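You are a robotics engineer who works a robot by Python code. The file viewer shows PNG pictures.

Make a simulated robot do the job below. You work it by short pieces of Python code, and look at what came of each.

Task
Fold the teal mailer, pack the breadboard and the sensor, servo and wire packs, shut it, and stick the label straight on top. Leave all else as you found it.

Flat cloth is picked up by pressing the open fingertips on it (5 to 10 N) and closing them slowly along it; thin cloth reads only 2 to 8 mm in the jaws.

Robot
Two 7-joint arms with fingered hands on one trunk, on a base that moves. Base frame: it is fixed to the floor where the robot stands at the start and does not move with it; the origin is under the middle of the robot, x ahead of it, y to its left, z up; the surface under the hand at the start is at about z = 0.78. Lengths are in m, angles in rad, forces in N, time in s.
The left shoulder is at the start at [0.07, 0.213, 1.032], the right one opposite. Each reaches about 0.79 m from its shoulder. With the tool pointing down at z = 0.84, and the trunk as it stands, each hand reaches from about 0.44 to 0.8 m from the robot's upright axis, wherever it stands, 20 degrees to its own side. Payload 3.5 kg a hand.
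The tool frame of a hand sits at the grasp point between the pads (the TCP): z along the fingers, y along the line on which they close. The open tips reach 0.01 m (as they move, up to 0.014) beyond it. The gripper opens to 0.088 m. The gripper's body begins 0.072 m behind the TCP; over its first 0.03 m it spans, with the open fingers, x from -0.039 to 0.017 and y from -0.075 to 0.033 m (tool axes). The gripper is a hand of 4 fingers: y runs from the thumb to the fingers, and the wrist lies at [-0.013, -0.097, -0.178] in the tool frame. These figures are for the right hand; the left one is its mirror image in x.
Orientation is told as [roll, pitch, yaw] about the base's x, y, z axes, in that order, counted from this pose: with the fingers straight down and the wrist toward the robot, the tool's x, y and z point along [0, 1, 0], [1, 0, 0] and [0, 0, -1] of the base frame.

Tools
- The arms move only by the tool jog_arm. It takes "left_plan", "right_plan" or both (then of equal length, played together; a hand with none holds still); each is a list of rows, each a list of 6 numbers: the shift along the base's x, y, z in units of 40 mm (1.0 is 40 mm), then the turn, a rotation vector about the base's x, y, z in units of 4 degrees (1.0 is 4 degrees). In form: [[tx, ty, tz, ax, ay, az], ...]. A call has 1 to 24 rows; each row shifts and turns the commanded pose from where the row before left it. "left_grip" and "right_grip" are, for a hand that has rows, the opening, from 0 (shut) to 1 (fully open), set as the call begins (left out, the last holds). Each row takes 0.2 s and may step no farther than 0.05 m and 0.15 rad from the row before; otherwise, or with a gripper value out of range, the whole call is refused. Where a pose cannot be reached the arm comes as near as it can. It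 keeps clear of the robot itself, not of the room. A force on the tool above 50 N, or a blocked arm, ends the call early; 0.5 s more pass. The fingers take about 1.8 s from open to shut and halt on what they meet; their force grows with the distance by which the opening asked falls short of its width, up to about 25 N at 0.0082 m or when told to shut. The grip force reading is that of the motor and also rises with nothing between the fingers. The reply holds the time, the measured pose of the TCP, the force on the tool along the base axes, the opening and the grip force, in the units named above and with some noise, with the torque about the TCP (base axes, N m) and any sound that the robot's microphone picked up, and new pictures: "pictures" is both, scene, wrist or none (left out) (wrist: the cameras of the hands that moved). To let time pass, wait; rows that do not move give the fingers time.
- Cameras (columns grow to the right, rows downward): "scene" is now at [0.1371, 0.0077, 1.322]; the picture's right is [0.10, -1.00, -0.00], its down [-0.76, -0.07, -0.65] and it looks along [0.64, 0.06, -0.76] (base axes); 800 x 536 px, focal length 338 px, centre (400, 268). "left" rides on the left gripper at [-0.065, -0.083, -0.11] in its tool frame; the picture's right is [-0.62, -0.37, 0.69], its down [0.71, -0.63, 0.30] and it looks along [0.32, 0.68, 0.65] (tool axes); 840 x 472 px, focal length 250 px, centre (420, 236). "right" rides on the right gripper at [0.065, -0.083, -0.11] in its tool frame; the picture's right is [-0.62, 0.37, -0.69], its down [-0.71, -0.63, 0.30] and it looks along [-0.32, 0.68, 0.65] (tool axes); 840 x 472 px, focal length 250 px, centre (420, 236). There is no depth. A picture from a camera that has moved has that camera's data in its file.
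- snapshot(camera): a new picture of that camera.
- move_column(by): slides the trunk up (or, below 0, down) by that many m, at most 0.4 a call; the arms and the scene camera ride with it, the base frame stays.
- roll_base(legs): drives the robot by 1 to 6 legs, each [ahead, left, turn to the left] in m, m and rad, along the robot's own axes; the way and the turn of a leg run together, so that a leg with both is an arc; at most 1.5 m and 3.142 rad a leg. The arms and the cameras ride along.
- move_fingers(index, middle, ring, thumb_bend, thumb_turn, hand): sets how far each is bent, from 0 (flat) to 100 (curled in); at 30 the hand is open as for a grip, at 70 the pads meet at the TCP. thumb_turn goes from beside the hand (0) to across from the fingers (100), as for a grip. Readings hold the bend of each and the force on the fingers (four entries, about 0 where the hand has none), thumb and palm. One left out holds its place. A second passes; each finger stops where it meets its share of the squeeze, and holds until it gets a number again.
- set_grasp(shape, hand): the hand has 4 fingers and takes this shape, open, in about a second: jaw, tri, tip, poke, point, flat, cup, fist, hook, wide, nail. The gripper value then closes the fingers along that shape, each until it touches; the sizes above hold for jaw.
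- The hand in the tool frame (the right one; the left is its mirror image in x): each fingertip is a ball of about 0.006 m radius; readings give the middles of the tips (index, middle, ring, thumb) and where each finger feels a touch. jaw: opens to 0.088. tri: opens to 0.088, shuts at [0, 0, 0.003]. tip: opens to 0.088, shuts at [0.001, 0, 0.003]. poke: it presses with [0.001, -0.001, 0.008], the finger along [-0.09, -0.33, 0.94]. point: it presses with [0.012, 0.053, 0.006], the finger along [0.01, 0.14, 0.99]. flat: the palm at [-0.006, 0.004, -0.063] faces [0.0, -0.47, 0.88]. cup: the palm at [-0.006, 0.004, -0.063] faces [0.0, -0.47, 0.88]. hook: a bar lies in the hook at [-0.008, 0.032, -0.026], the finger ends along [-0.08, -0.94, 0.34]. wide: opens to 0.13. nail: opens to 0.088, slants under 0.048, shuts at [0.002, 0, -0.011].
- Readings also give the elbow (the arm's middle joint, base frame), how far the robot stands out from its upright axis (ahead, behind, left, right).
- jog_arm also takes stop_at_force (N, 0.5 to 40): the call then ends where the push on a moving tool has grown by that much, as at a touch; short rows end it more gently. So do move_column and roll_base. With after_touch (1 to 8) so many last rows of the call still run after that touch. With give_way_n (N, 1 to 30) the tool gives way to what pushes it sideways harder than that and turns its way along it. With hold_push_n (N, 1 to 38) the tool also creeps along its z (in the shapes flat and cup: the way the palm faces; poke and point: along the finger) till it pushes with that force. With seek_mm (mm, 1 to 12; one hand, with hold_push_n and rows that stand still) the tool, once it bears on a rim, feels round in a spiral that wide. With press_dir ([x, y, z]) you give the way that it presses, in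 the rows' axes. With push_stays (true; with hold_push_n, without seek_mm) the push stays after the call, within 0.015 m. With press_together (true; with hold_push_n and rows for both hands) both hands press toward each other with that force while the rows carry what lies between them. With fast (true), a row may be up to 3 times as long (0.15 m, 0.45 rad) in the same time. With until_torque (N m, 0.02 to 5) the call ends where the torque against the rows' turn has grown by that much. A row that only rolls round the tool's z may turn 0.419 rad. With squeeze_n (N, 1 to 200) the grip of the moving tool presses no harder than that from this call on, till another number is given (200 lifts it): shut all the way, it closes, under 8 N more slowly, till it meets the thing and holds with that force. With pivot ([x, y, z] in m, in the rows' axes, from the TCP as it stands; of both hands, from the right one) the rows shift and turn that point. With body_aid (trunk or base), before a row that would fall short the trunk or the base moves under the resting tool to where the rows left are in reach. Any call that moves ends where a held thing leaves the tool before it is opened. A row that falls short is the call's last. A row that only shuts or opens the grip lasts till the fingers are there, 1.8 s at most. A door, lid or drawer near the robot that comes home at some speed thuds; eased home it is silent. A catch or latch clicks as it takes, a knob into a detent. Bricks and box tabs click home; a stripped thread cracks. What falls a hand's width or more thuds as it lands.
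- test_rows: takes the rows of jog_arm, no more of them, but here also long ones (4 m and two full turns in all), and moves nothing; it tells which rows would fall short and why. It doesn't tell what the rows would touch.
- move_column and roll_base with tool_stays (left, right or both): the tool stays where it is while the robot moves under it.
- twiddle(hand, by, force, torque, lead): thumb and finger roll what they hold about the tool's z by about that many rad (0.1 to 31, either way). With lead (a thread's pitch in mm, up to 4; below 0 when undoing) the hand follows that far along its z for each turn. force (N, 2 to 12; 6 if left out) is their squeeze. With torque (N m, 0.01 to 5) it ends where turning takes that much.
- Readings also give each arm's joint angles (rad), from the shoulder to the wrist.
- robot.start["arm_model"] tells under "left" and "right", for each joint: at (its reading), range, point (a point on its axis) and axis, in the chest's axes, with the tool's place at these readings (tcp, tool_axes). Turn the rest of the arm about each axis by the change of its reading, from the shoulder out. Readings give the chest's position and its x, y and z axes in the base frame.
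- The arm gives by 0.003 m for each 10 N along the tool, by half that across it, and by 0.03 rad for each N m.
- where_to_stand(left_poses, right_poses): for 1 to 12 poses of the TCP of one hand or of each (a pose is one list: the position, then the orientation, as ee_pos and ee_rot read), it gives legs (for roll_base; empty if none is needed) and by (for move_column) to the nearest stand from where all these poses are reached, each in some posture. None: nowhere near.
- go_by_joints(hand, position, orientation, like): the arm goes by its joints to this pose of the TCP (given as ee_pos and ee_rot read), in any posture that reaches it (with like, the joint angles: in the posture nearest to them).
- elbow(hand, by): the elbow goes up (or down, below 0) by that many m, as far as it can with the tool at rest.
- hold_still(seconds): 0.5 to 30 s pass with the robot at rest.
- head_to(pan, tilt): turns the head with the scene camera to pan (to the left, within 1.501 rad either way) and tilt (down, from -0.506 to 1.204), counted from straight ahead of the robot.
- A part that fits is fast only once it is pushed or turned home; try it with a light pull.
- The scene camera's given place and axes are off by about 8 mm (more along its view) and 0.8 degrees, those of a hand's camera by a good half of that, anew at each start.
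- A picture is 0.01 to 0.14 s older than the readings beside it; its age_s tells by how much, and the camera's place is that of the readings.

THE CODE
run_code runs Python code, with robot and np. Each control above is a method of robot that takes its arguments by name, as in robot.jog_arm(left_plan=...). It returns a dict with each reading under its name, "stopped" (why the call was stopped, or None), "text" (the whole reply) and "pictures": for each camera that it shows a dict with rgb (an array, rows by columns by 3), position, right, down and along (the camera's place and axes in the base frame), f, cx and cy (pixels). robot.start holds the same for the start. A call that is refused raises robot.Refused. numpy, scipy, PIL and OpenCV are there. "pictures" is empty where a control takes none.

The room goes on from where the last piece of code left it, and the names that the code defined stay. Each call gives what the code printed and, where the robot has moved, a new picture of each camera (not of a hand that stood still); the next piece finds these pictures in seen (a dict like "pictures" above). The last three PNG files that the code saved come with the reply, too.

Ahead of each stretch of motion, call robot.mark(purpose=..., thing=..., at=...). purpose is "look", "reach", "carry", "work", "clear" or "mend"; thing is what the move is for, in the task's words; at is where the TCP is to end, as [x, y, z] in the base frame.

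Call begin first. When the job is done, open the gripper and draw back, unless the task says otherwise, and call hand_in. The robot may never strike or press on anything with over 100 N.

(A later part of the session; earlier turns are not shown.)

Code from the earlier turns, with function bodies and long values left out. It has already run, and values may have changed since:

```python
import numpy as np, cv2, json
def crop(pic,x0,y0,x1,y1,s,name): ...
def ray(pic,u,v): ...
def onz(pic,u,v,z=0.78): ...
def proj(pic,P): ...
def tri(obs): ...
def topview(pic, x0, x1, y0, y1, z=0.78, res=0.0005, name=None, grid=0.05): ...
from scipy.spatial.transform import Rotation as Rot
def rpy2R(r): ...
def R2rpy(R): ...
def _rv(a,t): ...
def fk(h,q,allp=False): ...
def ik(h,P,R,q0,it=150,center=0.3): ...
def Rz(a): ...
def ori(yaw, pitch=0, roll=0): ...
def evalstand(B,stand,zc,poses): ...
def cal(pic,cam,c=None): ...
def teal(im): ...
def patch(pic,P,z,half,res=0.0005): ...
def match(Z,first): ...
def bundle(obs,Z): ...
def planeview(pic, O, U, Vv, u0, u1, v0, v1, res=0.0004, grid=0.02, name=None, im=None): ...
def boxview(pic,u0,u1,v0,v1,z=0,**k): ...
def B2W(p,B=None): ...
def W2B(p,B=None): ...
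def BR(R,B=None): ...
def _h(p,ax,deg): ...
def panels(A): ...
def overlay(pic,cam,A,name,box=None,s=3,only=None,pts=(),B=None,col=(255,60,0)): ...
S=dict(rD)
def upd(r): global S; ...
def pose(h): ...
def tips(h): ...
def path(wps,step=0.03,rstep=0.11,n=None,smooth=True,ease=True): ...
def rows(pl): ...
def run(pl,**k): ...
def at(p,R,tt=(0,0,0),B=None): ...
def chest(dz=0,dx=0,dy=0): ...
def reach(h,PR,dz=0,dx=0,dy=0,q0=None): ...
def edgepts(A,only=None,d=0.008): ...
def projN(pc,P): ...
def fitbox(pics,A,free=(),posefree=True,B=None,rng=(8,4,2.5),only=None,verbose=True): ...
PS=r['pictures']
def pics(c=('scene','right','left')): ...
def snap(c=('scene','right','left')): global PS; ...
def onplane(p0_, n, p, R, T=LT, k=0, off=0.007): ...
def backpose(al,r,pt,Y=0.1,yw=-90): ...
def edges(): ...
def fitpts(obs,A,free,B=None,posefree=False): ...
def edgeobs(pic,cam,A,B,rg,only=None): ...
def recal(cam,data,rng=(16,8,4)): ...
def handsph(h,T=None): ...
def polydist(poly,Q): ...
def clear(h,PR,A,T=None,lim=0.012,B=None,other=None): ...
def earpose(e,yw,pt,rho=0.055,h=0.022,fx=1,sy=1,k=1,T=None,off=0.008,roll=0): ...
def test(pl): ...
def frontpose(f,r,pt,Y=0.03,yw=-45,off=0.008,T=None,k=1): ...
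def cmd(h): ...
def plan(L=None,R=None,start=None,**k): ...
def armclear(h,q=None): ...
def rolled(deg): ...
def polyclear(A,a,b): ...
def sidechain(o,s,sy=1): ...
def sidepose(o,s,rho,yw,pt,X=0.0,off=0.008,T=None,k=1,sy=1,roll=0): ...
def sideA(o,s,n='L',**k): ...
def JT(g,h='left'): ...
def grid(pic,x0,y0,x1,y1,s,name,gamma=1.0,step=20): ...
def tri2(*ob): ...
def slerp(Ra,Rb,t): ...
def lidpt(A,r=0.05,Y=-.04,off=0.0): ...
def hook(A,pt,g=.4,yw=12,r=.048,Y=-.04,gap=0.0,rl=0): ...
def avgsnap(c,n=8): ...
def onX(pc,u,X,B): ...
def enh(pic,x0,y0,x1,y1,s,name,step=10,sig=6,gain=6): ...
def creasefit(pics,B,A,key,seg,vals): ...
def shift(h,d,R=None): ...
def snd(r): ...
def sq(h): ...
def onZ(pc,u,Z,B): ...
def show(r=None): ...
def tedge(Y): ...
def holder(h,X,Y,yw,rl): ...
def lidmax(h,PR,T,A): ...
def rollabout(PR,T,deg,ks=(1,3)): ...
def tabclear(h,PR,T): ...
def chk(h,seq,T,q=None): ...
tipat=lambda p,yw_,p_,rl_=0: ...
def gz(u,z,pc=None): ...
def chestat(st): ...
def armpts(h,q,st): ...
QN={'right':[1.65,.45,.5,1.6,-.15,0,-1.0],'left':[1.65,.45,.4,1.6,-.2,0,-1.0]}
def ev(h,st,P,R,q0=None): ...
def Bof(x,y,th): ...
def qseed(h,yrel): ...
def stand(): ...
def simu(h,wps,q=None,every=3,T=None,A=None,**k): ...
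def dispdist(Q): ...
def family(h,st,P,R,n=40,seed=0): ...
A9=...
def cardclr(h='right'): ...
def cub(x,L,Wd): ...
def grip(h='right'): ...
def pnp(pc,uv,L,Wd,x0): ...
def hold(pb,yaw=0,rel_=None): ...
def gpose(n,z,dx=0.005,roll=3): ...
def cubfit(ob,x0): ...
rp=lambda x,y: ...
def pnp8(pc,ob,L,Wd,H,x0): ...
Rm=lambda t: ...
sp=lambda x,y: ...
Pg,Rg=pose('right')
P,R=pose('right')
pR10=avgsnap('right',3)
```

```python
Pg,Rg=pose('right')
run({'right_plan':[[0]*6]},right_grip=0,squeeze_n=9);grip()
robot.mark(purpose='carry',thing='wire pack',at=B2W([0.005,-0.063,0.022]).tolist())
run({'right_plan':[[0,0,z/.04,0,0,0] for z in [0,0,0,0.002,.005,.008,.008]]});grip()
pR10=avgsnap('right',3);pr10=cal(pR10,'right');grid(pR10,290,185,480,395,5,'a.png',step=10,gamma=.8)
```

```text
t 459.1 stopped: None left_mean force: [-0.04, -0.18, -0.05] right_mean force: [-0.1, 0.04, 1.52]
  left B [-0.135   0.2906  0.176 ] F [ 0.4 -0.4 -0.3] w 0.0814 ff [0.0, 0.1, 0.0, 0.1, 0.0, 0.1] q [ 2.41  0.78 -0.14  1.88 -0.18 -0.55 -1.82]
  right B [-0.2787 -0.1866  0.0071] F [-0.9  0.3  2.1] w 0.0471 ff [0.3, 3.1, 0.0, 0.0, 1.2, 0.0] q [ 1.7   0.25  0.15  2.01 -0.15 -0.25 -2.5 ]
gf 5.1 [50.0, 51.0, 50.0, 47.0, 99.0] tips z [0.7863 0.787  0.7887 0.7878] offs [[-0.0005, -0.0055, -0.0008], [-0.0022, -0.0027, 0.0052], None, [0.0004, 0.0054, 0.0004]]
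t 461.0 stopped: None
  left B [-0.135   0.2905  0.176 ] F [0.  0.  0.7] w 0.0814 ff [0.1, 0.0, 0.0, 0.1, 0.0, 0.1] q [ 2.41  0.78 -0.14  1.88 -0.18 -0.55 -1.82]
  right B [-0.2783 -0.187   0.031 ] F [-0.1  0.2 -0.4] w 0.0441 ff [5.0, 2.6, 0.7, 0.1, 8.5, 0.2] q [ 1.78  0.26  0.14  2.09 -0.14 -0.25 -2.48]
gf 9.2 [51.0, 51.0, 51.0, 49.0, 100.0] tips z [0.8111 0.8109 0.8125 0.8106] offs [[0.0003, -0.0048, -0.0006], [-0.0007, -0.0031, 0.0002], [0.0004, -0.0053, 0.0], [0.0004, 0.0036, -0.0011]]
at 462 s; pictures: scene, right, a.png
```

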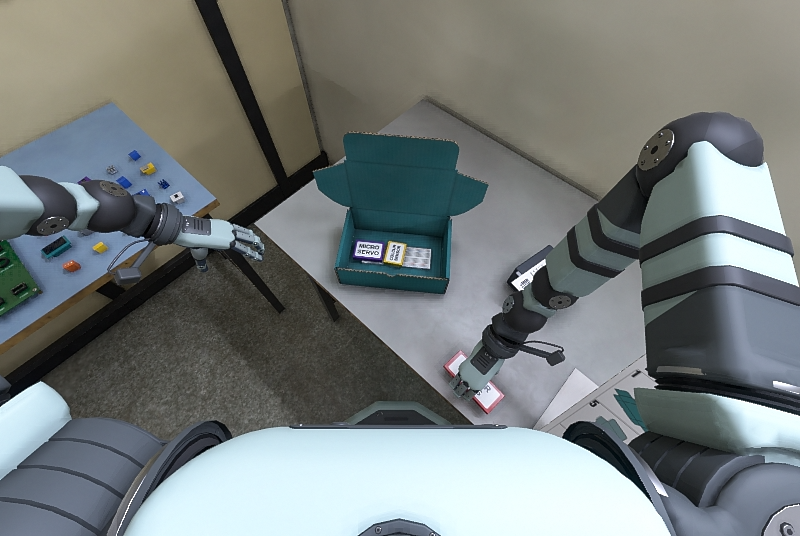

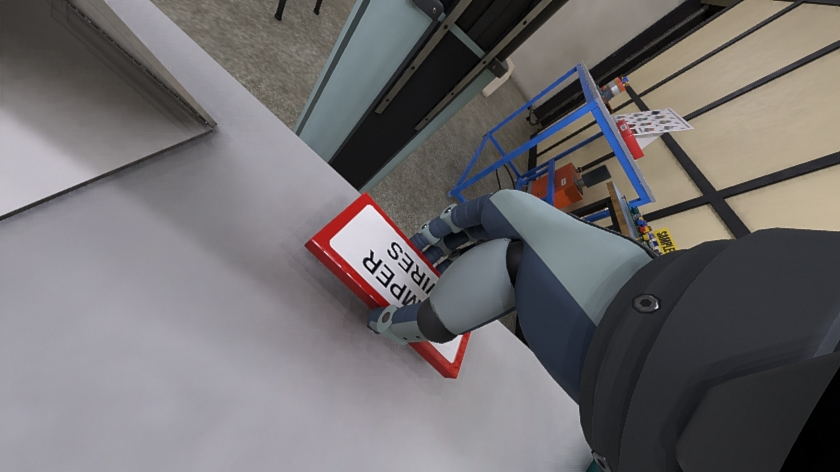

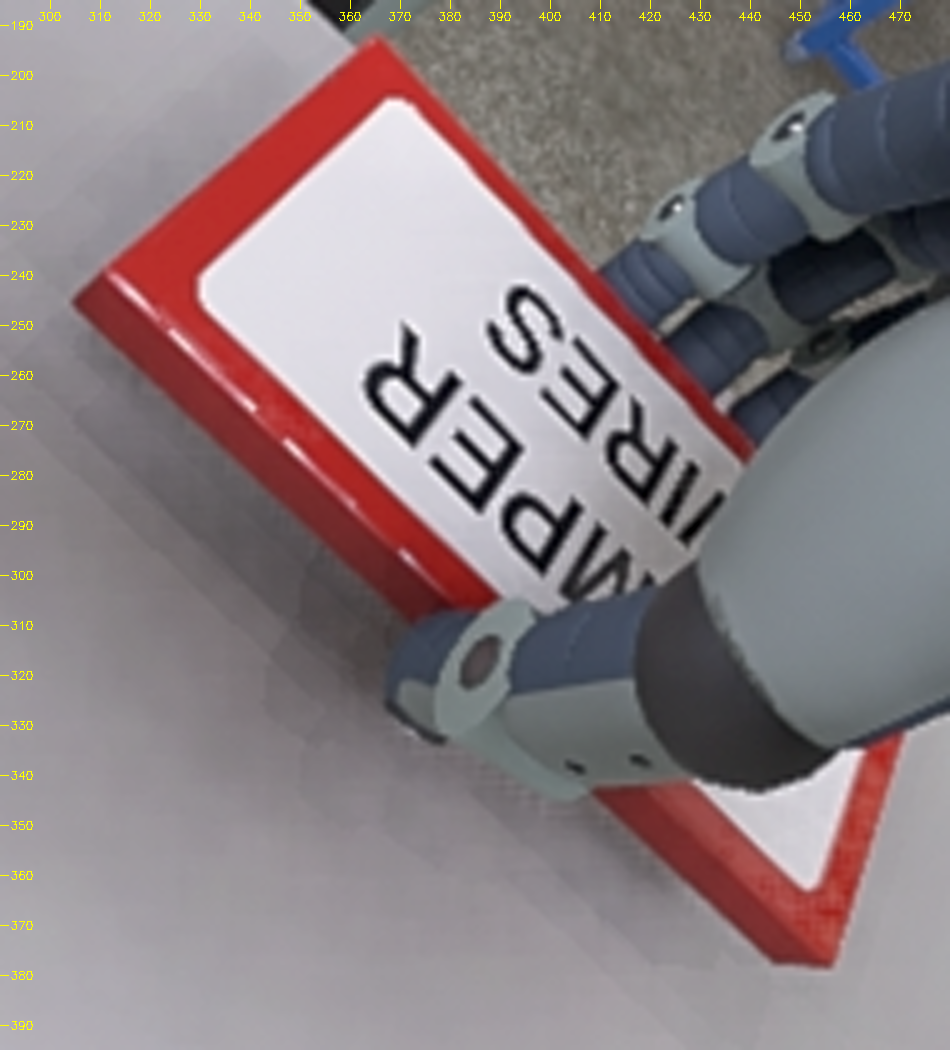

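```python
rp=lambda x,y:(290+x/5,185+y/5)
Pb,Rb=pnp8(pr10,[(0,rp(377,33)),(3,rp(107,267)),(7,rp(72,301)),(6,rp(775,963)),(2,rp(833,969))],.119,.049,.012,[.477,-.116,.815,0,0,3.0])
P,R=pose('right');rel=(R.T@(Pb-P),R.T@Rb);print(rel[0],P,np.degrees(Rot.from_matrix(Rb).as_euler('ZYX')))
Rm=lambda t:slerp(R,hold([0,0,0],90)[1],t)
Yv=-0.0635
w=[(P+[.012,.015,.045],Rm(.05)),(np.array([0.56,-0.005,0.898]),Rm(.55)),hold([-.002,Yv-.003,.108],90),hold([.005,Yv,.065],90),hold([.005,Yv,.033],90)]
pl=plan(R=w,step=0.03)
q=simu('right',[(P,R)]+w+[hold([.005,Yv,.022],90)],T=S['right_fingertips'],step=.03,every=2);test(pl)
Pn=panels(A9)[0]
for PR in path([(P,R)]+w):
    c=PR[0]+PR[1]@rel[0];Rr_=PR[1]@rel[1];pts=np.array([c+Rr_@[x,y,-.012] for x in (-.025,.025) for y in np.linspace(-.06,.06,9)])
    print(min((round(float(polydist(Pn[k],W2B(pts)).min()),3),k) for k in Pn),end='; ')
```

```text
pnp [ 0.4807 -0.1149  0.8148] [  2.3  -3.2 169. ] 1.0
[-0.0055 -0.0042 -0.0014] [ 0.4758 -0.1199  0.8138] [169.1067  -1.7566  -1.9934]
0 [ 0.476 -0.12   0.814] m0.43 card 0.107 hand-card 0.054 disp 0.118 body 0.11 el [ 0.66 -0.14  1.27] [ 1.77  0.25  0.13  2.08 -0.15 -0.25 -2.48] 
2 [ 0.485 -0.108  0.854] m0.36 card 0.120 hand-card 0.064 disp 0.138 body 0.13 el [ 0.65 -0.14  1.31] [ 1.92  0.26  0.13  2.16 -0.15 -0.3  -2.41] 
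4 [ 0.511 -0.075  0.881] m0.40 card 0.140 hand-card 0.088 disp 0.132 body 0.16 el [ 0.65 -0.16  1.34] [ 2.02  0.3   0.15  2.12 -0.18 -0.38 -2.23] 
6 [ 0.546 -0.026  0.896] m0.53 card 0.172 hand-card 0.129 disp 0.117 body 0.19 el [ 0.65 -0.16  1.34] [ 2.03  0.32  0.21  1.98 -0.19 -0.45 -2.01] 
8 [0.578 0.025 0.898] m0.71 card 0.199 hand-card 0.176 disp 0.106 body 0.19 el [ 0.65 -0.16  1.33] [ 1.98  0.31  0.3   1.79 -0.18 -0.5  -1.82] 
10 [0.611 0.086 0.896] m0.66 card 0.196 hand-card 0.235 disp 0.123 body 0.19 el [ 0.65 -0.14  1.3 ] [ 1.88  0.26  0.4   1.54 -0.16 -0.57 -1.65] 
12 [0.633 0.128 0.891] m0.62 card 0.188 hand-card 0.277 disp 0.149 body 0.19 el [ 0.65 -0.12  1.28] [ 1.79  0.22  0.47  1.35 -0.13 -0.6  -1.52] 
14 [0.639 0.138 0.845] m0.58 card 0.169 hand-card 0.290 disp 0.129 body 0.19 el [ 0.64 -0.11  1.24] [ 1.64  0.18  0.48  1.17 -0.14 -0.61 -1.52] cuff/dR:10
16 [0.639 0.138 0.804] m0.55 card 0.150 hand-card 0.295 disp 0.100 body 0.19 el [ 0.64 -0.1   1.2 ] [ 1.5   0.15  0.48  1.03 -0.16 -0.63 -1.55] cuff/dR:5 tip1/base:11 tip0/base:12 thb/iR:12
15 rows: ok
(0.137, 'oR'); (0.133, 'oR'); (0.12, 'oR'); (0.102, 'oR'); (0.076, 'oR'); (0.051, 'oR'); (0.033, 'oR'); (0.027, 'front'); (0.025, 'oR'); (0.024, 'iR'); (0.022, 'iR'); (0.021, 'front'); (0.024, 'lid'); (0.018, 'back'); (0.016, 'back'); (0.015, 'back');
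at 464 s; pictures: scene
```

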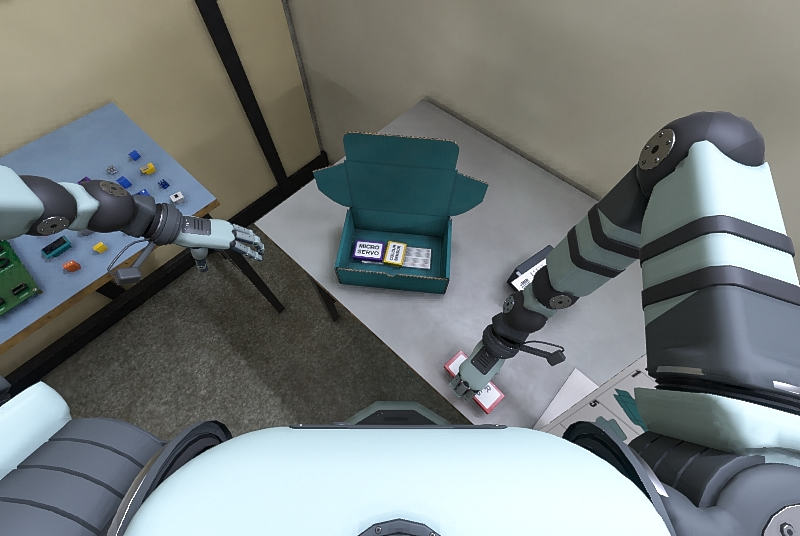

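```python
Xv=0.002
w=[(P+[.012,.015,.045],Rm(.05)),(np.array([0.56,-0.005,0.898]),Rm(.55)),hold([-.004,Yv-.002,.108],90),hold([Xv,Yv,.065],90),hold([Xv,Yv,.033],90)]
robot.mark(purpose='carry',thing='wire pack',at=hold([Xv,Yv,.023],90)[0].tolist())
run(plan(R=w,step=0.028));grip()
if not S['stopped'] and S['right_finger_force']>6:
    run(plan(R=[hold([Xv,Yv,.016],90)],n=4,ease=False),stop_at_force=2.0);grip()
```

```text
t 468.4 stopped: None
  left B [-0.135   0.2907  0.1758] F [ 0.4  0.2 -0.2] w 0.0814 ff [0.1, 0.0, 0.0, 0.0, 0.0, 0.0] q [ 2.41  0.78 -0.14  1.88 -0.19 -0.55 -1.83]
  right B [-0.0025 -0.0589  0.0348] F [-0.6  0.2 -0.4] w 0.0432 ff [5.5, 2.6, 0.7, 0.0, 8.8, 0.1] q [ 1.55  0.17  0.51  1.09 -0.13 -0.61 -1.56]
gf 9.1 [51.0, 51.0, 51.0, 50.0, 100.0] tips z [0.8144 0.8122 0.8147 0.8158] offs [[0.0001, -0.0042, 0.0004], [0.0, -0.0042, -0.0002], [0.0002, -0.0054, 0.0006], [-0.0001, 0.0036, -0.0018]]
t 469.8 stopped: stopped in row 4 (right hand): the force on the tool changed by as much as was asked; the commanded pose now lies on the row's line, as far along as the tool got
  left B [-0.1348  0.2906  0.1757] F [ 0.4  0.  -0.2] w 0.0814 ff [0.0, 0.0, 0.0, 0.0, 0.0, 0.0] q [ 2.41  0.78 -0.14  1.88 -0.19 -0.55 -1.83]
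  right B [-0.0048 -0.0605  0.0226] F [-0.3 -0.4  0.6] w 0.0431 ff [5.1, 3.8, 0.9, 0.1, 8.9, 0.1] q [ 1.52  0.16  0.5   1.07 -0.14 -0.61 -1.57]
gf 9.2 [51.0, 51.0, 51.0, 51.0, 100.0] tips z [0.8023 0.8001 0.8025 0.8034] offs [[0.0002, -0.0049, -0.0002], [0.001, -0.0033, 0.0006], [-0.0005, -0.0057, 0.0011], [-0.001, 0.0035, -0.0002]]
at 470 s; pictures: scene, right
```

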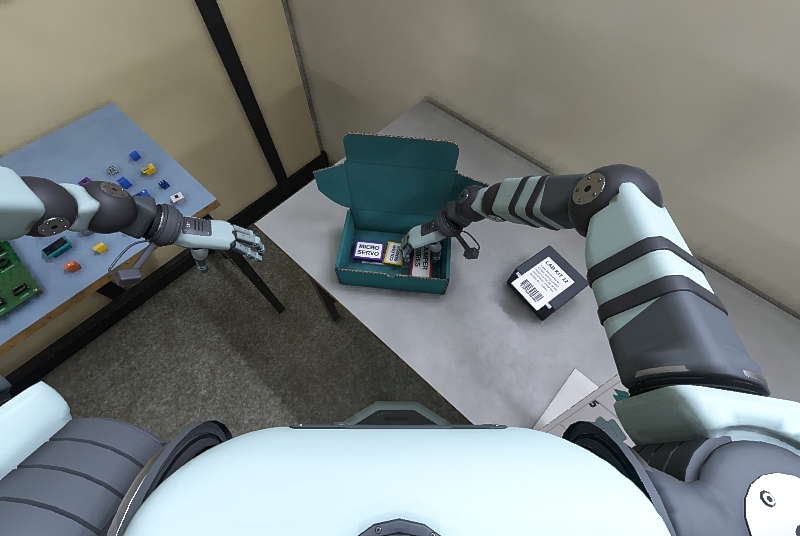

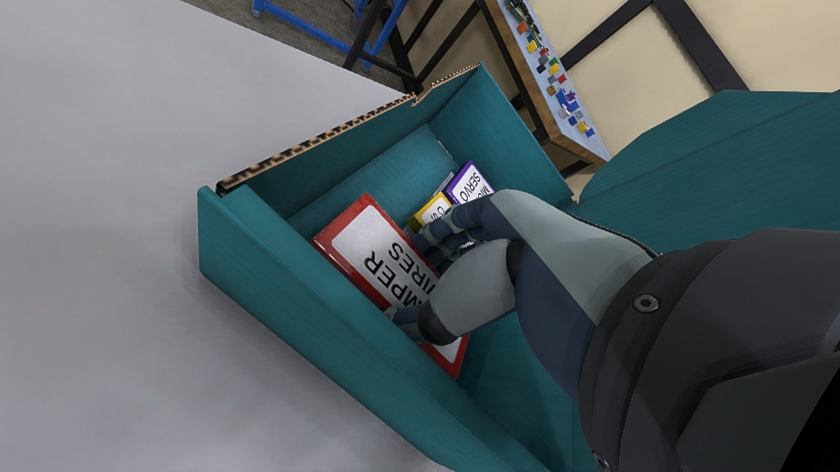

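```python
robot.mark(purpose='clear',thing='wire pack',at=B2W([-0.015,-0.06,0.12]).tolist())
upd(robot.move_fingers(index=47,middle=47,ring=47,thumb_bend=45,hand='right'));show();print(S['right_fingertips'])
pp=snap();BOX,A9=fitbox(pp,A9,free=('lid','tuck','dL','dR'),only=['front','lid','tuck','dL','dR','oL','oR','back'])
print(BOX)
def Ry(a): return Rot.from_euler('y',a,degrees=True).as_matrix()
def Aof(phi=None,d=None,tuck=None,back=None):
    A=dict(A9)
    if back is not None: A['back']=back
    if phi is not None: A['lid']=180-A['back']-phi
    if d is not None: A['dL']=A['dR']=d
    if tuck is not None: A['tuck']=tuck
    return A
def flap(h,A,mis=0,s=.108,d=.047,up=0,lag=0,pitch=0):
    sg=1 if h=='left' else -1;n='dL' if sg>0 else 'dR';T=panels(A)[1][n]
    p=(T@np.array([.157+s+up,sg*(.112+d),0,1]))[:3];tau=A['back']-90+A['lid']
    return at(p,Ry(-(tau-lag))@ori(-sg*(180-A[n]-mis),pitch))
for h in ['right','left']:
    print(h);q=qseed(h,140) if h=='right' else np.array(S[h+'_joint angles']);q=np.array(S[h+'_joint angles'])
    for A,mis,up,g in [(A9,60,.06,.5),(A9,28,.06,.5),(A9,28,0,.5),(Aof(d=30),12,0,0),(Aof(d=60),0,0,0),(Aof(d=97),0,0,0),(Aof(70,97),0,0,0),(Aof(58,97),0,0,0),(Aof(46,97),0,0,0),(Aof(46,90),0,.04,.4)]:
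        PR=flap(h,A,mis,up=up);m,dc,body,q=ev(h,stand(),PR[0],PR[1],q)
        print(W2B(PR[0]).round(3),'m%.2f card %.2f body %.2f'%(m,dc,body),q.round(2),clear(h,PR,A,T=JT(g,h)))
```

```text
t 471.5 stopped: None left_mean force: [0.11, -0.05, 0.14] right_mean force: [0.08, -0.12, 0.07]
  left B [-0.135   0.2907  0.1758] F [-0.1  0.6 -0.1] w 0.0814 ff [0.0, 0.0, 0.0, 0.0, 0.1, 0.0] q [ 2.41  0.78 -0.14  1.88 -0.19 -0.55 -1.83]
  right B [-0.005  -0.0605  0.0225] F [ 0.2 -0.2  0.8] w 0.0514 ff [0.0, 0.1, 0.1, 0.0, 0.0, 0.1] q [ 1.52  0.16  0.5   1.06 -0.14 -0.61 -1.57]
[[0.0038, 0.0311, 0.0031], [-0.0095, 0.0313, 0.0028], [-0.0229, 0.032, -0.0006], [-0.0023, -0.0354, 0.0035]]
fit: shift [0.0029 0.0026] turn -0.27 {'lid': 3.2, 'tuck': 6.3, 'dL': 5.3, 'dR': -4.6} med 0.5 {'front': 120, 'back': 10, 'lid': 7, 'tuck': 68, 'dL': 47, 'oL': 68, 'dR': 27, 'oR': 42}
{'o': array([0.6086, 0.1921, 0.7828]), 'th': np.float64(0.5702904549904537)}
right
[ 0.086 -0.159  0.246] m0.44 card 0.18 body 0.19 [ 1.73  0.21  0.52  0.54 -0.19 -1.56 -1.89] f2/tuck:-3 tip2/tuck:-3 f1/tuck:5 tip1/tuck:5 tip2/lid:10
[ 0.086 -0.159  0.246] m-0.21 card 0.18 body 0.18 [ 1.58  0.    0.36  0.14  0.   -1.97 -2.53] f2/tuck:10
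[ 0.086 -0.159  0.186] m-0.27 card 0.16 body 0.18 [ 1.48  0.    0.34  0.14  0.   -1.88 -2.57] tip2/dR:8 f2/dR:9 f2/lid:9 palm/tuck:9 f2/tuck:10 palm/lid:11
[ 0.059 -0.153  0.186] m0.46 card 0.18 body 0.19 [ 1.67  0.12  0.48  0.59  0.25 -1.54 -2.5 ] tip2/dR:-4 tip1/dR:-2 tip3/dR:0 tip0/dR:0 palm/tuck:11
[ 0.042 -0.136  0.186] m0.63 card 0.19 body 0.20 [ 1.79  0.3   0.73  0.98  0.46 -1.15 -2.37] tip0/dR:-1 tip1/dR:0 tip2/dR:0 tip3/dR:0 palm/tuck:9
[ 0.036 -0.106  0.186] m0.90 card 0.17 body 0.22 [ 1.75  0.57  1.07  1.41  0.57 -0.46 -1.85] tip0/dR:-1 tip2/dR:0 tip1/dR:0 tip3/dR:1 palm/tuck:6 f2/tuck:8 f2/lid:9
[ 0.002 -0.106  0.163] m0.66 card 0.15 body 0.22 [ 1.71  0.76  1.04  1.86  0.37  0.09 -2.01] tip0/dR:-1 tip2/dR:0 tip1/dR:1 tip3/dR:1 palm/tuck:6 f2/tuck:8 f2/lid:9
[-0.014 -0.106  0.145] m0.51 card 0.11 body 0.20 [ 1.61  0.82  0.99  2.    0.15  0.38 -2.26] tip0/dR:0 tip3/dR:0 tip2/dR:1 tip1/dR:1 palm/tuck:6 f2/tuck:8 f2/lid:9
[-0.025 -0.106  0.123] m0.43 card 0.09 body 0.18 [ 1.61  0.72  0.66  2.05 -0.39  0.59 -2.57] tip0/dR:0 tip3/dR:0 tip2/dR:1 tip1/dR:1 palm/tuck:6 f2/tuck:8 f2/lid:9
[-0.054 -0.112  0.152] m0.31 card 0.12 body 0.16 [ 1.82  0.69  0.51  2.2  -0.33  0.61 -2.54] palm/tuck:3 f2/tuck:6
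left
[0.078 0.159 0.246] m-0.17 card 0.55 body 0.19 [ 1.65  0.11  0.56  0.32 -0.   -1.67 -2.08] f2/tuck:-3 tip2/tuck:-3 f1/tuck:4 tip1/tuck:4 tip2/lid:10
[0.078 0.159 0.246] m-0.46 card 0.54 body 0.18 [ 1.67  0.01  0.36  0.32 -0.   -1.87 -2.55] f2/tuck:9
[0.078 0.159 0.186] m-0.51 card 0.53 body 0.18 [ 1.58  0.01  0.34  0.32 -0.   -1.78 -2.59] tip2/dL:8 f2/dL:9 palm/tuck:9 f2/lid:9 f2/tuck:9 palm/lid:11
[0.059 0.153 0.186] m-0.28 card 0.53 body 0.18 [ 1.56  0.04  0.4   0.32 -0.   -1.74 -2.45] tip2/dL:-4 tip1/dL:-2 tip3/dL:0 tip0/dL:0 palm/tuck:11
[0.042 0.135 0.186] m0.45 card 0.54 body 0.18 [ 1.62  0.1   0.52  0.48  0.07 -1.54 -2.23] tip0/dL:-1 tip3/dL:0 tip2/dL:1 tip1/dL:1 palm/tuck:9
[0.036 0.106 0.186] m0.79 card 0.56 body 0.20 [ 1.8   0.39  0.81  1.16  0.33 -0.79 -1.89] tip0/dL:0 tip2/dL:0 tip1/dL:0 tip3/dL:1 palm/tuck:6 f2/tuck:8 f2/lid:9
[0.002 0.106 0.163] m0.85 card 0.55 body 0.22 [ 1.84  0.64  0.78  1.67  0.16 -0.23 -2.09] tip0/dL:-1 tip2/dL:0 tip1/dL:0 tip3/dL:1 palm/tuck:6 f2/tuck:8 f2/lid:9
[-0.014  0.106  0.145] m0.68 card 0.53 body 0.23 [ 1.77  0.74  0.74  1.83 -0.01  0.03 -2.32] tip0/dL:0 tip3/dL:0 tip2/dL:1 tip1/dL:1 palm/tuck:6 f2/tuck:8 f2/lid:9
[-0.025  0.106  0.123] m0.46 card 0.52 body 0.21 [ 1.72  0.69  0.52  1.89 -0.42  0.22 -2.55] tip0/dL:0 tip3/dL:0 tip2/dL:1 tip1/dL:1 palm/tuck:6 f2/tuck:8 f2/lid:9
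[-0.054  0.112  0.152] m0.45 card 0.52 body 0.21 [ 1.95  0.63  0.3   2.04 -0.46  0.23 -2.55] palm/tuck:3 f2/tuck:6
at 472 s; pictures: scene, right
```

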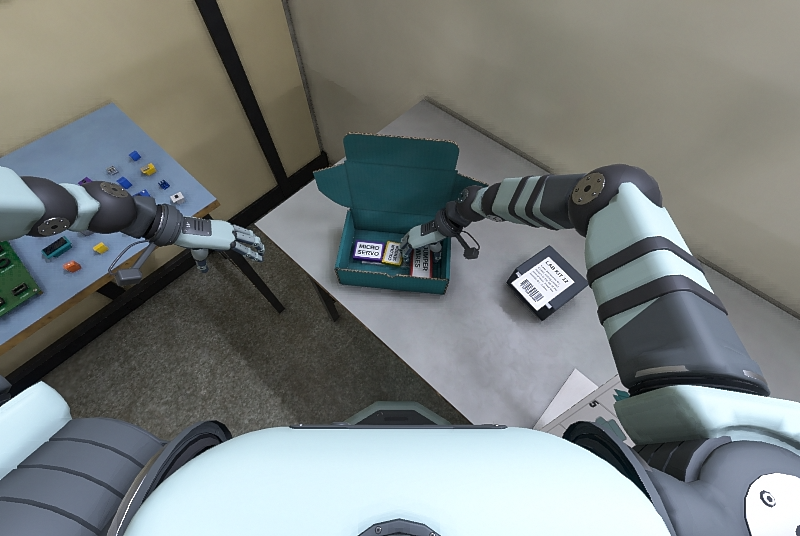

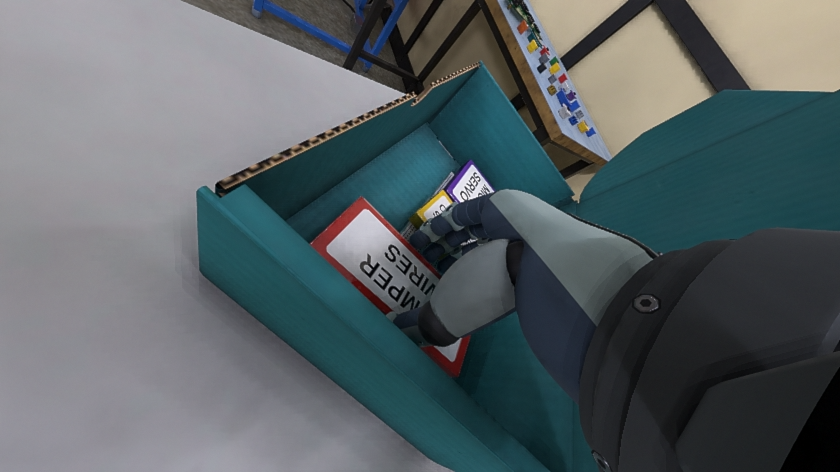

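```python
def flap(h,A,mis=0,s=.108,d=.047,up=0,lag=0,pitch=0,roll=0,inv=False):
    sg=1 if h=='left' else -1;n='dL' if sg>0 else 'dR';T=panels(A)[1][n]
    tau=A['back']-90+A['lid']
    if inv: Rl=ori(sg*(A[n]-mis),pitch,-sg*roll)
    else: Rl=ori(-sg*(180-A[n]-mis),pitch,sg*roll)
    p=(T@np.array([.157+s,sg*(.112+d),0,1]))[:3];Rb=Ry(-(tau-lag))@Rl
    return at(p-up*Rb[:,2],Rb)
st=stand()
print('shoulders',[armpts(h,np.array(S[h+'_joint angles']),st)[0][0].round(3) for h in ['left','right']])
for h in ['left','right']:
  for dz in [0,-.1]:
    for pitch,mis,roll in [(0,28,0),(-15,28,0),(-15,35,0),(-20,35,0),(-15,35,20),(-15,35,-15),(0,35,30)]:
        PR=flap(h,A9,mis,pitch=pitch,roll=roll);q=np.array(S[h+'_joint angles']);q[6]=-2.3
        m,dc,body,q=ev(h,st[:3]+(st[3]+dz,),PR[0],PR[1],q)
        print(h,dz,pitch,mis,roll,'wrist',W2B(PR[0]+PR[1]@[0,-.097,-.178]).round(2),'m%.2f'%m,q.round(2),clear(h,PR,A9,T=JT(.5,h)))
```

```text
shoulders [array([0.123, 0.07 , 1.242]), array([ 0.39 , -0.261,  1.243])]
left 0 0 28 0 wrist [0.16 0.21 0.36] m-0.51 [ 1.57  0.01  0.34  0.31 -0.   -1.79 -2.59] tip2/dL:8 f2/dL:9 palm/tuck:9 f2/lid:9 f2/tuck:9 palm/lid:11
left 0 -15 28 0 wrist [0.12 0.18 0.38] m-0.11 [ 1.61 -0.05  0.2   0.34 -0.   -1.59 -2.58] palm/tuck:6 tip2/dL:7 palm/lid:9 palm/dL:12
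left 0 -15 35 0 wrist [0.11 0.19 0.38] m-0.09 [ 1.61 -0.03  0.24  0.35 -0.   -1.56 -2.47] tip2/dL:3 palm/tuck:4 palm/lid:5 f2/lid:8 f2/tuck:8 palm/dL:9 tip2/lid:9
left 0 -20 35 0 wrist [0.1  0.18 0.39] m0.35 [ 1.65 -0.05  0.18  0.42 -0.06 -1.46 -2.4 ] tip2/dL:2 palm/tuck:3 palm/lid:5 palm/dL:9 tip1/dL:9 tip2/lid:9 f2/lid:11
left 0 -15 35 20 wrist [0.07 0.24 0.37] m0.55 [ 1.77  0.2   0.34  0.79 -0.28 -1.17 -2.45] tip2/dL:1 tip2/lid:7 tip1/dL:8 tip3/dL:11
left 0 -15 35 -15 wrist [0.15 0.15 0.38] m-0.38 [ 1.61 -0.13  0.08  0.34 -0.   -1.68 -2.36] palm/tuck:-9 palm/lid:-9 palm/dL:-4 f2/lid:0 f2/tuck:2 f2/dL:3 tip2/dL:4
left 0 0 35 30 wrist [0.09 0.29 0.34] m-0.07 [ 1.5   0.21  0.71  0.32 -0.   -1.6  -2.82] tip2/dL:5 tip1/dL:11 tip2/lid:11
left -0.1 0 28 0 wrist [0.16 0.21 0.36] m-0.44 [ 1.74  0.02  0.37  0.34 -0.   -1.91 -2.53] tip2/dL:8 f2/dL:9 palm/tuck:9 f2/lid:9 f2/tuck:9 palm/lid:11
left -0.1 -15 28 0 wrist [0.12 0.18 0.38] m-0.07 [ 1.78 -0.05  0.23  0.35 -0.   -1.75 -2.54] palm/tuck:6 tip2/dL:7 palm/lid:9 palm/dL:12
left -0.1 -15 35 0 wrist [0.11 0.19 0.38] m-0.06 [ 1.75 -0.04  0.26  0.29 -0.   -1.75 -2.43] tip2/dL:3 palm/tuck:4 palm/lid:5 f2/lid:8 f2/tuck:8 palm/dL:9 tip2/lid:9
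left -0.1 -20 35 0 wrist [0.1  0.18 0.39] m0.38 [ 1.86 -0.03  0.21  0.51 -0.12 -1.59 -2.32] tip2/dL:2 palm/tuck:3 palm/lid:5 palm/dL:9 tip1/dL:9 tip2/lid:9 f2/lid:11
left -0.1 -15 35 20 wrist [0.07 0.24 0.37] m0.62 [ 1.98  0.22  0.36  0.86 -0.26 -1.3  -2.38] tip2/dL:1 tip2/lid:7 tip1/dL:8 tip3/dL:11
left -0.1 -15 35 -15 wrist [0.15 0.15 0.38] m-0.33 [ 1.78 -0.12  0.11  0.37 -0.   -1.82 -2.34] palm/tuck:-9 palm/lid:-9 palm/dL:-4 f2/lid:0 f2/tuck:2 f2/dL:3 tip2/dL:4
left -0.1 0 35 30 wrist [0.09 0.29 0.34] m0.31 [ 1.68  0.25  0.73  0.39 -0.14 -1.7  -2.58] tip2/dL:5 tip1/dL:11 tip2/lid:11
right 0 0 28 0 wrist [ 0.17 -0.2   0.36] m-0.26 [ 1.58  0.04  0.34  0.34  0.   -1.77 -2.57] tip2/dR:8 f2/dR:9 f2/lid:9 palm/tuck:9 f2/tuck:10 palm/lid:11
right 0 -15 28 0 wrist [ 0.13 -0.18  0.38] m0.41 [ 1.75  0.01  0.19  0.64 -0.1  -1.43 -2.47] tip2/dR:7 palm/tuck:7 palm/lid:9 palm/dR:12
right 0 -15 35 0 wrist [ 0.13 -0.18  0.38] m0.43 [ 1.76  0.03  0.23  0.68 -0.05 -1.39 -2.4 ] tip2/dR:3 palm/tuck:4 palm/lid:5 f2/lid:8 palm/dR:9 f2/tuck:9 tip2/lid:9
right 0 -20 35 0 wrist [ 0.11 -0.17  0.39] m0.41 [ 1.85  0.01  0.2   0.84  0.02 -1.24 -2.45] tip2/dR:2 palm/tuck:4 palm/lid:5 palm/dR:9 tip1/dR:9 tip2/lid:9 f2/lid:11
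right 0 -15 35 20 wrist [ 0.09 -0.24  0.37] m0.50 [ 1.9   0.26  0.3   1.07 -0.22 -1.02 -2.5 ] tip2/dR:1 tip2/lid:7 tip1/dR:8 tip3/dR:11
right 0 -15 35 -15 wrist [ 0.15 -0.14  0.38] m-0.15 [ 1.61 -0.1   0.09  0.37 -0.02 -1.67 -2.31] palm/lid:-9 palm/tuck:-8 palm/dR:-4 f2/lid:1 f2/dR:3 f2/tuck:3 tip2/dR:4
right 0 0 35 30 wrist [ 0.12 -0.28  0.34] m0.50 [ 1.62  0.36  0.6   0.68 -0.38 -1.4  -2.5 ] tip2/dR:5 tip1/dR:11 tip2/lid:11
right -0.1 0 28 0 wrist [ 0.17 -0.2   0.36] m-0.24 [ 1.6  -0.01  0.37  0.03  0.   -2.01 -2.5 ] tip2/dR:8 f2/dR:9 f2/lid:9 palm/tuck:9 f2/tuck:10 palm/lid:11
right -0.1 -15 28 0 wrist [ 0.13 -0.18  0.38] m0.43 [ 1.95  0.03  0.22  0.71 -0.09 -1.57 -2.44] tip2/dR:7 palm/tuck:7 palm/lid:9 palm/dR:12
right -0.1 -15 35 0 wrist [ 0.13 -0.18  0.38] m0.45 [ 1.96  0.05  0.25  0.74 -0.04 -1.53 -2.36] tip2/dR:3 palm/tuck:4 palm/lid:5 f2/lid:8 palm/dR:9 f2/tuck:9 tip2/lid:9
right -0.1 -20 35 0 wrist [ 0.11 -0.17  0.39] m0.42 [ 2.05  0.02  0.22  0.89  0.01 -1.39 -2.4 ] tip2/dR:2 palm/tuck:4 palm/lid:5 palm/dR:9 tip1/dR:9 tip2/lid:9 f2/lid:11
right -0.1 -15 35 20 wrist [ 0.09 -0.24  0.37] m0.53 [ 2.11  0.28  0.35  1.12 -0.13 -1.16 -2.47] tip2/dR:1 tip2/lid:7 tip1/dR:8 tip3/dR:11
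right -0.1 -15 35 -15 wrist [ 0.15 -0.14  0.38] m-0.11 [ 1.64 -0.12  0.1   0.09 -0.   -1.99 -2.31] palm/lid:-9 palm/tuck:-8 palm/dR:-4 f2/lid:1 f2/dR:3 f2/tuck:3 tip2/dR:4
right -0.1 0 35 30 wrist [ 0.12 -0.28  0.34] m0.55 [ 1.86  0.41  0.61  0.84 -0.29 -1.46 -2.45] tip2/dR:5 tip1/dR:11 tip2/lid:11
at 472 s; pictures: none, as the robot has not moved
```

```python
def evalseq(seqs,g0=.5,verbose=True,qs=None):
    qs=qs or {h:np.array(S[h+'_joint angles']) for h in seqs}
    n=len(list(seqs.values())[0])
    for i in range(n):
        PRs={h:seqs[h][i][0] for h in seqs};Qs={}
        for h in seqs:
            PR,A,T=seqs[h][i];m,dc,body,qs[h]=ev(h,stand(),PR[0],PR[1],qs[h]);o=[k for k in seqs if k!=h]
            Qs[h]=armpts(h,qs[h],stand());Qb=W2B(Qs[h][0]);da=min((polydist(p,Qb)-Qs[h][1]).min() for p in panels(A)[0].values())
            print(i,h[0],W2B(PR[0]).round(3),'m%.2f card %.2f body %.2f armbox %.2f'%(m,dc,body,da),qs[h].round(1),clear(h,PR,A,T=T,other=PRs[o[0]] if o else None))
        if len(Qs)==2: print('   arm-arm %.3f'%(np.linalg.norm(Qs['left'][0][:,None]-Qs['right'][0][None],axis=2)-Qs['left'][1][:,None]-Qs['right'][1][None]).min())
    return qs
print('thumb outside')
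sq_={h:[(flap(h,A,**k),A,JT(g,h)) for A,k,g in [(A9,dict(mis=30,pitch=-15,roll=22,up=.06),.45),(A9,dict(mis=30,pitch=-15,roll=22),.45),(Aof(d=35),dict(mis=10,pitch=-10,roll=20),0),(Aof(d=97),dict(roll=15),0),(Aof(70,97),dict(roll=12),0),(Aof(50,97),dict(roll=8),0)]] for h in ['left','right']}
q0={h:np.r_[S[h+'_joint angles'][:6],-2.3] for h in sq_};evalseq(sq_,qs=q0)
print('thumb inside')
sq_={h:[(flap(h,A,inv=True,**k),A,JT(g,h)) for A,k,g in [(A9,dict(roll=25,up=.06),.45),(A9,dict(roll=25),.45),(Aof(d=45),dict(mis=8,pitch=-8,roll=25),0),(Aof(d=97),dict(mis=20,pitch=-15,roll=25),0),(Aof(70,97),dict(mis=20,pitch=-15,roll=25),0),(Aof(50,97),dict(mis=20,pitch=-15,roll=25),0)]] for h in ['left','right']}
evalseq(sq_,qs={h:np.array(QN[h]) for h in sq_});
```

```text
thumb outside
0 l [0.053 0.168 0.24 ] m0.50 card 0.56 body 0.19 armbox 0.10 [ 2.   0.3  0.3  1.  -0.3 -1.2 -2.5] 
0 r [ 0.063 -0.172  0.24 ] m0.50 card 0.22 body 0.18 armbox 0.10 [ 2.1  0.3  0.2  1.2 -0.3 -1.  -2.5] 
   arm-arm 0.306
1 l [0.078 0.159 0.186] m0.50 card 0.56 body 0.19 armbox 0.07 [ 1.7  0.2  0.3  0.7 -0.3 -1.2 -2.5] tip2/dL:3 tip1/dL:8 tip2/lid:10 tip3/dL:11
1 r [ 0.086 -0.159  0.186] m0.50 card 0.20 body 0.19 armbox 0.07 [ 1.9  0.3  0.3  1.  -0.3 -1.1 -2.5] tip2/dR:3 tip1/dR:8 tip2/lid:10 tip3/dR:11
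   arm-arm 0.306
2 l [0.056 0.151 0.186] m0.62 card 0.56 body 0.19 armbox 0.07 [ 1.8  0.2  0.4  0.9 -0.3 -1.1 -2.4] tip2/dL:-4 tip1/dL:-2 tip0/dL:0 tip3/dL:1 thb/dL:11
2 r [ 0.056 -0.151  0.186] m0.71 card 0.21 body 0.19 armbox 0.07 [ 2.   0.3  0.3  1.3 -0.3 -0.8 -2.3] tip2/dR:-4 tip1/dR:-2 tip0/dR:0 tip3/dR:1 thb/dR:11
   arm-arm 0.306
3 l [0.036 0.106 0.186] m0.80 card 0.56 body 0.20 armbox 0.06 [ 2.   0.4  0.5  1.5 -0.1 -0.4 -1.8] tip0/dL:-1 tip3/dL:0 tip1/dL:0 tip2/dL:1
3 r [ 0.036 -0.106  0.186] m0.83 card 0.21 body 0.19 armbox 0.06 [ 2.1  0.4  0.5  1.7 -0.  -0.2 -1.6] tip0/dR:-1 tip2/dR:0 tip1/dR:0 tip3/dR:1
   arm-arm 0.254
4 l [0.002 0.106 0.163] m0.71 card 0.54 body 0.21 armbox 0.05 [ 2.   0.5  0.4  1.8 -0.2  0.  -2.1] tip0/dL:-1 tip1/dL:0 tip2/dL:0 tip3/dL:1
4 r [ 0.002 -0.106  0.163] m0.53 card 0.18 body 0.20 armbox 0.05 [ 2.   0.5  0.4  2.  -0.2  0.3 -1.9] tip0/dR:0 tip1/dR:0 tip2/dR:0 tip3/dR:1
   arm-arm 0.255
5 l [-0.022  0.106  0.131] m0.48 card 0.51 body 0.21 armbox 0.05 [ 1.8  0.5  0.3  1.9 -0.6  0.3 -2.5] tip0/dL:0 tip2/dL:0 tip3/dL:0 tip1/dL:1
5 r [-0.022 -0.106  0.131] m0.46 card 0.13 body 0.17 armbox 0.05 [ 1.8  0.5  0.3  2.1 -0.7  0.7 -2.5] tip0/dR:0 tip2/dR:0 tip3/dR:0 tip1/dR:0
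   arm-arm 0.258
thumb inside
0 l [0.076 0.184 0.24 ] m0.88 card 0.56 body 0.21 armbox 0.13 [ 2.1  0.6  0.5  1.5  0.2 -0.1 -0.3] 
0 r [ 0.088 -0.184  0.24 ] m0.82 card 0.20 body 0.22 armbox 0.13 [ 2.1  0.7  0.6  1.7  0.2  0.  -0.4] 
   arm-arm 0.306
1 l [0.078 0.159 0.186] m0.92 card 0.56 body 0.21 armbox 0.09 [ 1.9  0.5  0.6  1.5  0.1  0.  -0.3] 
1 r [ 0.086 -0.159  0.186] m0.86 card 0.19 body 0.22 armbox 0.09 [ 2.   0.6  0.6  1.7  0.2  0.1 -0.4] 
   arm-arm 0.306
2 l [0.05  0.145 0.186] m0.81 card 0.56 body 0.20 armbox 0.08 [2.  0.4 0.7 1.7 0.5 0.3 0.3] tip0/dL:-2 tip3/dL:1 tip1/dL:1 tip2/dL:3 thb/dL:12
2 r [ 0.05  -0.145  0.186] m0.66 card 0.20 body 0.20 armbox 0.08 [2.  0.4 0.8 1.9 0.8 0.4 0.6] tip0/dR:-2 tip3/dR:1 tip1/dR:1 tip2/dR:3 thb/dR:12
   arm-arm 0.267
3 l [0.036 0.106 0.186] m0.50 card 0.47 body 0.17 armbox 0.08 [2.  0.1 0.7 1.6 1.  0.2 1.2] tip0/dL:-4 tip3/dL:0 tip1/dL:1 tip2/dL:7 thb/dL:8
3 r [ 0.036 -0.106  0.186] m0.39 card 0.23 body 0.15 armbox 0.08 [ 2.  -0.   0.7  1.7  1.   0.1  1.6] tip0/dR:-4 tip3/dR:0 tip1/dR:1 tip2/dR:7 thb/dR:8
   arm-arm 0.079
4 l [0.002 0.106 0.163] m0.41 card 0.43 body 0.17 armbox 0.08 [1.9 0.  0.6 1.9 1.1 0.7 1.7] tip0/dL:-4 tip3/dL:0 tip1/dL:1 tip2/dL:7 thb/dL:8
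4 r [ 0.002 -0.106  0.163] m0.17 card 0.23 body 0.15 armbox 0.08 [ 1.9 -0.2  0.6  1.9  1.2  0.5  2.2] tip0/dR:-4 tip3/dR:0 tip1/dR:1 tip2/dR:7 thb/dR:8
   arm-arm 0.079
5 l [-0.022  0.106  0.131] m-0.29 card 0.40 body 0.15 armbox 0.08 [ 1.6 -0.4  0.2  1.8  1.5  0.9  2.7] tip0/dL:-4 tip3/dL:0 tip1/dL:1 tip2/dL:7 thb/dL:8
5 r [-0.022 -0.106  0.131] m-1.01 card 0.21 body 0.14 armbox 0.07 [ 1.5 -0.4  0.3  1.8  1.5  0.6  2.8] tip0/dR:-4 tip3/dR:0 tip1/dR:1 tip2/dR:7 thb/dR:8
   arm-arm 0.061
at 472 s; pictures: none, as the robot has not moved
```

```python
K0=dict(mis=28,pitch=-15,roll=22)
Pr,Rr0=pose('right');Pl,Rl0=pose('left')
preR=flap('right',A9,up=.058,**K0);preL=flap('left',A9,up=.058,**K0)
wR=[(B2W([-.008,-.060,.07]),Rr0),(B2W([-.016,-.066,.125]),slerp(Rr0,preR[1],.05)),(B2W([-.012,-.13,.21]),slerp(Rr0,preR[1],.5)),(B2W([.03,-.172,.252]),slerp(Rr0,preR[1],.9)),preR]
wL=[(B2W([-.04,.225,.245]),slerp(Rl0,preL[1],.55)),(B2W([.022,.18,.253]),slerp(Rl0,preL[1],.9)),preL]
pl=plan(L=wL,R=wR,step=.028);n=len(pl['left_plan']);print(n)
pR_=path([(Pr,Rr0)]+wR,n=n,step=.028);pL_=path([(Pl,Rl0)]+wL,n=n,step=.028)
evalseq({'left':[(p,A9,JT(.6,'left')) for p in pL_[::2]+pL_[-1:]],'right':[(p,A9,JT(.62,'right')) for p in pR_[::2]+pR_[-1:]]})
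test(pl)
test(plan(L=wL+[flap('left',A9,**K0)],R=wR+[flap('right',A9,**K0)],step=.028))
```

```text
16
0 l [-0.139  0.287  0.176] m0.58 card 0.56 body 0.22 armbox 0.26 [ 2.4  0.8 -0.1  1.9 -0.2 -0.6 -1.8] 
0 r [-0.008 -0.063  0.022] m0.57 card 0.15 body 0.19 armbox 0.02 [ 1.5  0.2  0.5  1.1 -0.1 -0.6 -1.6] thb/iR:7 tip3/iR:8 tip1/base:9 thb/eFR:10 tip2/base:11 tip0/base:11 tip3/eFR:11
   arm-arm 0.306
1 l [-0.122  0.277  0.194] m0.58 card 0.56 body 0.21 armbox 0.25 [ 2.4  0.7 -0.1  1.8 -0.2 -0.6 -1.9] 
1 r [-0.008 -0.06   0.061] m0.59 card 0.17 body 0.19 armbox 0.02 [ 1.6  0.2  0.5  1.2 -0.1 -0.6 -1.5] 
   arm-arm 0.306
2 l [-0.097  0.262  0.215] m0.59 card 0.56 body 0.20 armbox 0.23 [ 2.4  0.6 -0.   1.8 -0.2 -0.7 -1.9] 
2 r [-0.014 -0.064  0.115] m0.63 card 0.19 body 0.19 armbox 0.03 [ 1.8  0.2  0.5  1.4 -0.1 -0.6 -1.5] 
   arm-arm 0.306
3 l [-0.073  0.246  0.232] m0.62 card 0.56 body 0.19 armbox 0.22 [ 2.3  0.6  0.   1.7 -0.3 -0.8 -2. ] 
3 r [-0.019 -0.081  0.156] m0.66 card 0.21 body 0.19 armbox 0.04 [ 2.   0.3  0.4  1.5 -0.1 -0.6 -1.7] 
   arm-arm 0.306
4 l [-0.049  0.231  0.243] m0.66 card 0.56 body 0.19 armbox 0.20 [ 2.3  0.5  0.1  1.6 -0.3 -0.9 -2.1] 
4 r [-0.018 -0.111  0.19 ] m0.70 card 0.22 body 0.18 armbox 0.06 [ 2.1  0.3  0.3  1.6 -0.2 -0.7 -1.9] 
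   arm-arm 0.306
5 l [-0.025  0.215  0.248] m0.72 card 0.56 body 0.18 armbox 0.18 [ 2.2  0.4  0.1  1.5 -0.3 -0.9 -2.2] 
5 r [-0.009 -0.134  0.216] m0.71 card 0.22 body 0.17 armbox 0.08 [ 2.2  0.3  0.3  1.6 -0.2 -0.8 -2.1] 
   arm-arm 0.306
6 l [-0.003  0.198  0.252] m0.72 card 0.56 body 0.18 armbox 0.15 [ 2.2  0.4  0.1  1.4 -0.4 -1.  -2.3] 
6 r [ 0.006 -0.153  0.24 ] m0.71 card 0.23 body 0.17 armbox 0.10 [ 2.2  0.3  0.2  1.5 -0.3 -0.9 -2.2] 
   arm-arm 0.306
7 l [0.024 0.179 0.253] m0.63 card 0.56 body 0.18 armbox 0.13 [ 2.1  0.3  0.2  1.2 -0.4 -1.1 -2.4] 
7 r [ 0.029 -0.171  0.252] m0.60 card 0.23 body 0.17 armbox 0.12 [ 2.2  0.3  0.2  1.4 -0.4 -1.  -2.4] 
   arm-arm 0.306
8 l [0.054 0.168 0.238] m0.57 card 0.56 body 0.19 armbox 0.10 [ 2.   0.2  0.2  1.  -0.5 -1.2 -2.4] 
8 r [ 0.064 -0.172  0.238] m0.51 card 0.22 body 0.18 armbox 0.10 [ 2.1  0.3  0.2  1.2 -0.4 -1.1 -2.5] 
   arm-arm 0.306
9 l [0.054 0.168 0.238] m0.57 card 0.56 body 0.19 armbox 0.10 [ 2.   0.2  0.2  1.  -0.5 -1.2 -2.4] 
9 r [ 0.064 -0.172  0.238] m0.51 card 0.22 body 0.18 armbox 0.10 [ 2.1  0.3  0.2  1.2 -0.4 -1.1 -2.5] 
   arm-arm 0.306
16 rows: ok
18 rows: ok
at 474 s; pictures: scene
```

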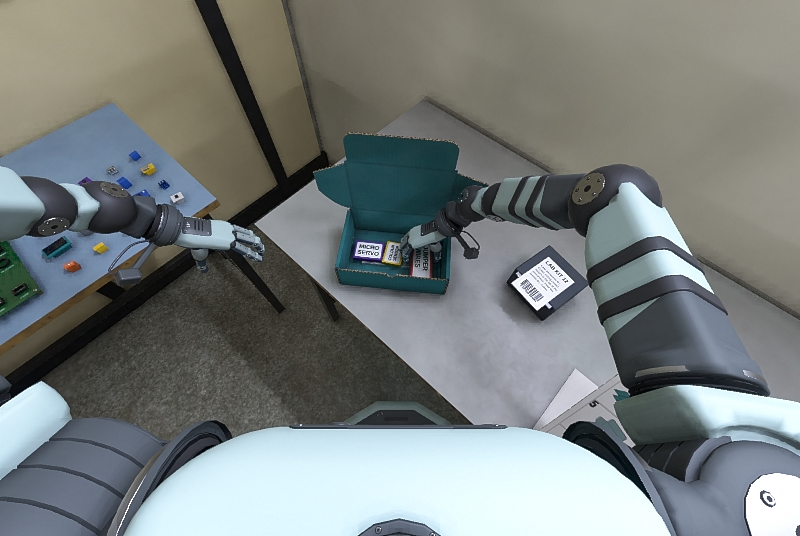

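```python
robot.mark(purpose='reach',thing='dust flaps of the teal mailer',at=flap('right',A9,**K0)[0].tolist())
run(pl,left_grip=0.6)
pp=snap();B2_,A2_=fitbox(pp,A9,free=('lid','tuck','dL','dR'),only=['front','lid','tuck','dL','dR','oL','oR','back'])
overlay(PS['left'],'left',A2_,'a.png',s=1.5,B=B2_,only=['lid','tuck','dL','dR','oL','back','front']);overlay(PS['right'],'right',A2_,'b.png',s=1.5,B=B2_,only=['lid','tuck','dL','dR','oR','back','front']);overlay(PS['scene'],'scene',A2_,'c.png',box=(280,100,520,310),s=4,B=B2_)
```

```text
t 479.0 stopped: None
  left B [0.0555 0.1673 0.2384] F [ 0.1  0.4 -0.4] w 0.0534 ff [0.0, 0.0, 0.0, 0.1, 0.0, 0.0] q [ 1.97  0.25  0.22  0.99 -0.5  -1.18 -2.4 ]
  right B [ 0.0663 -0.1716  0.2363] F [ 0.1 -0.2  0. ] w 0.0505 ff [0.0, 0.0, 0.1, 0.1, 0.0, 0.1] q [ 2.09  0.26  0.17  1.23 -0.42 -1.04 -2.47]
fit: shift [ 0.0015 -0.0008] turn 0.46 {'lid': 3.8, 'tuck': 5.3, 'dL': 5.8, 'dR': 1.2} med 0.65 {'front': 90, 'back': 27, 'lid': 16, 'tuck': 38, 'dL': 35, 'oL': 66, 'dR': 45, 'oR': 82}
at 479 s; pictures: scene, right, left, a.png, b.png, c.png
```

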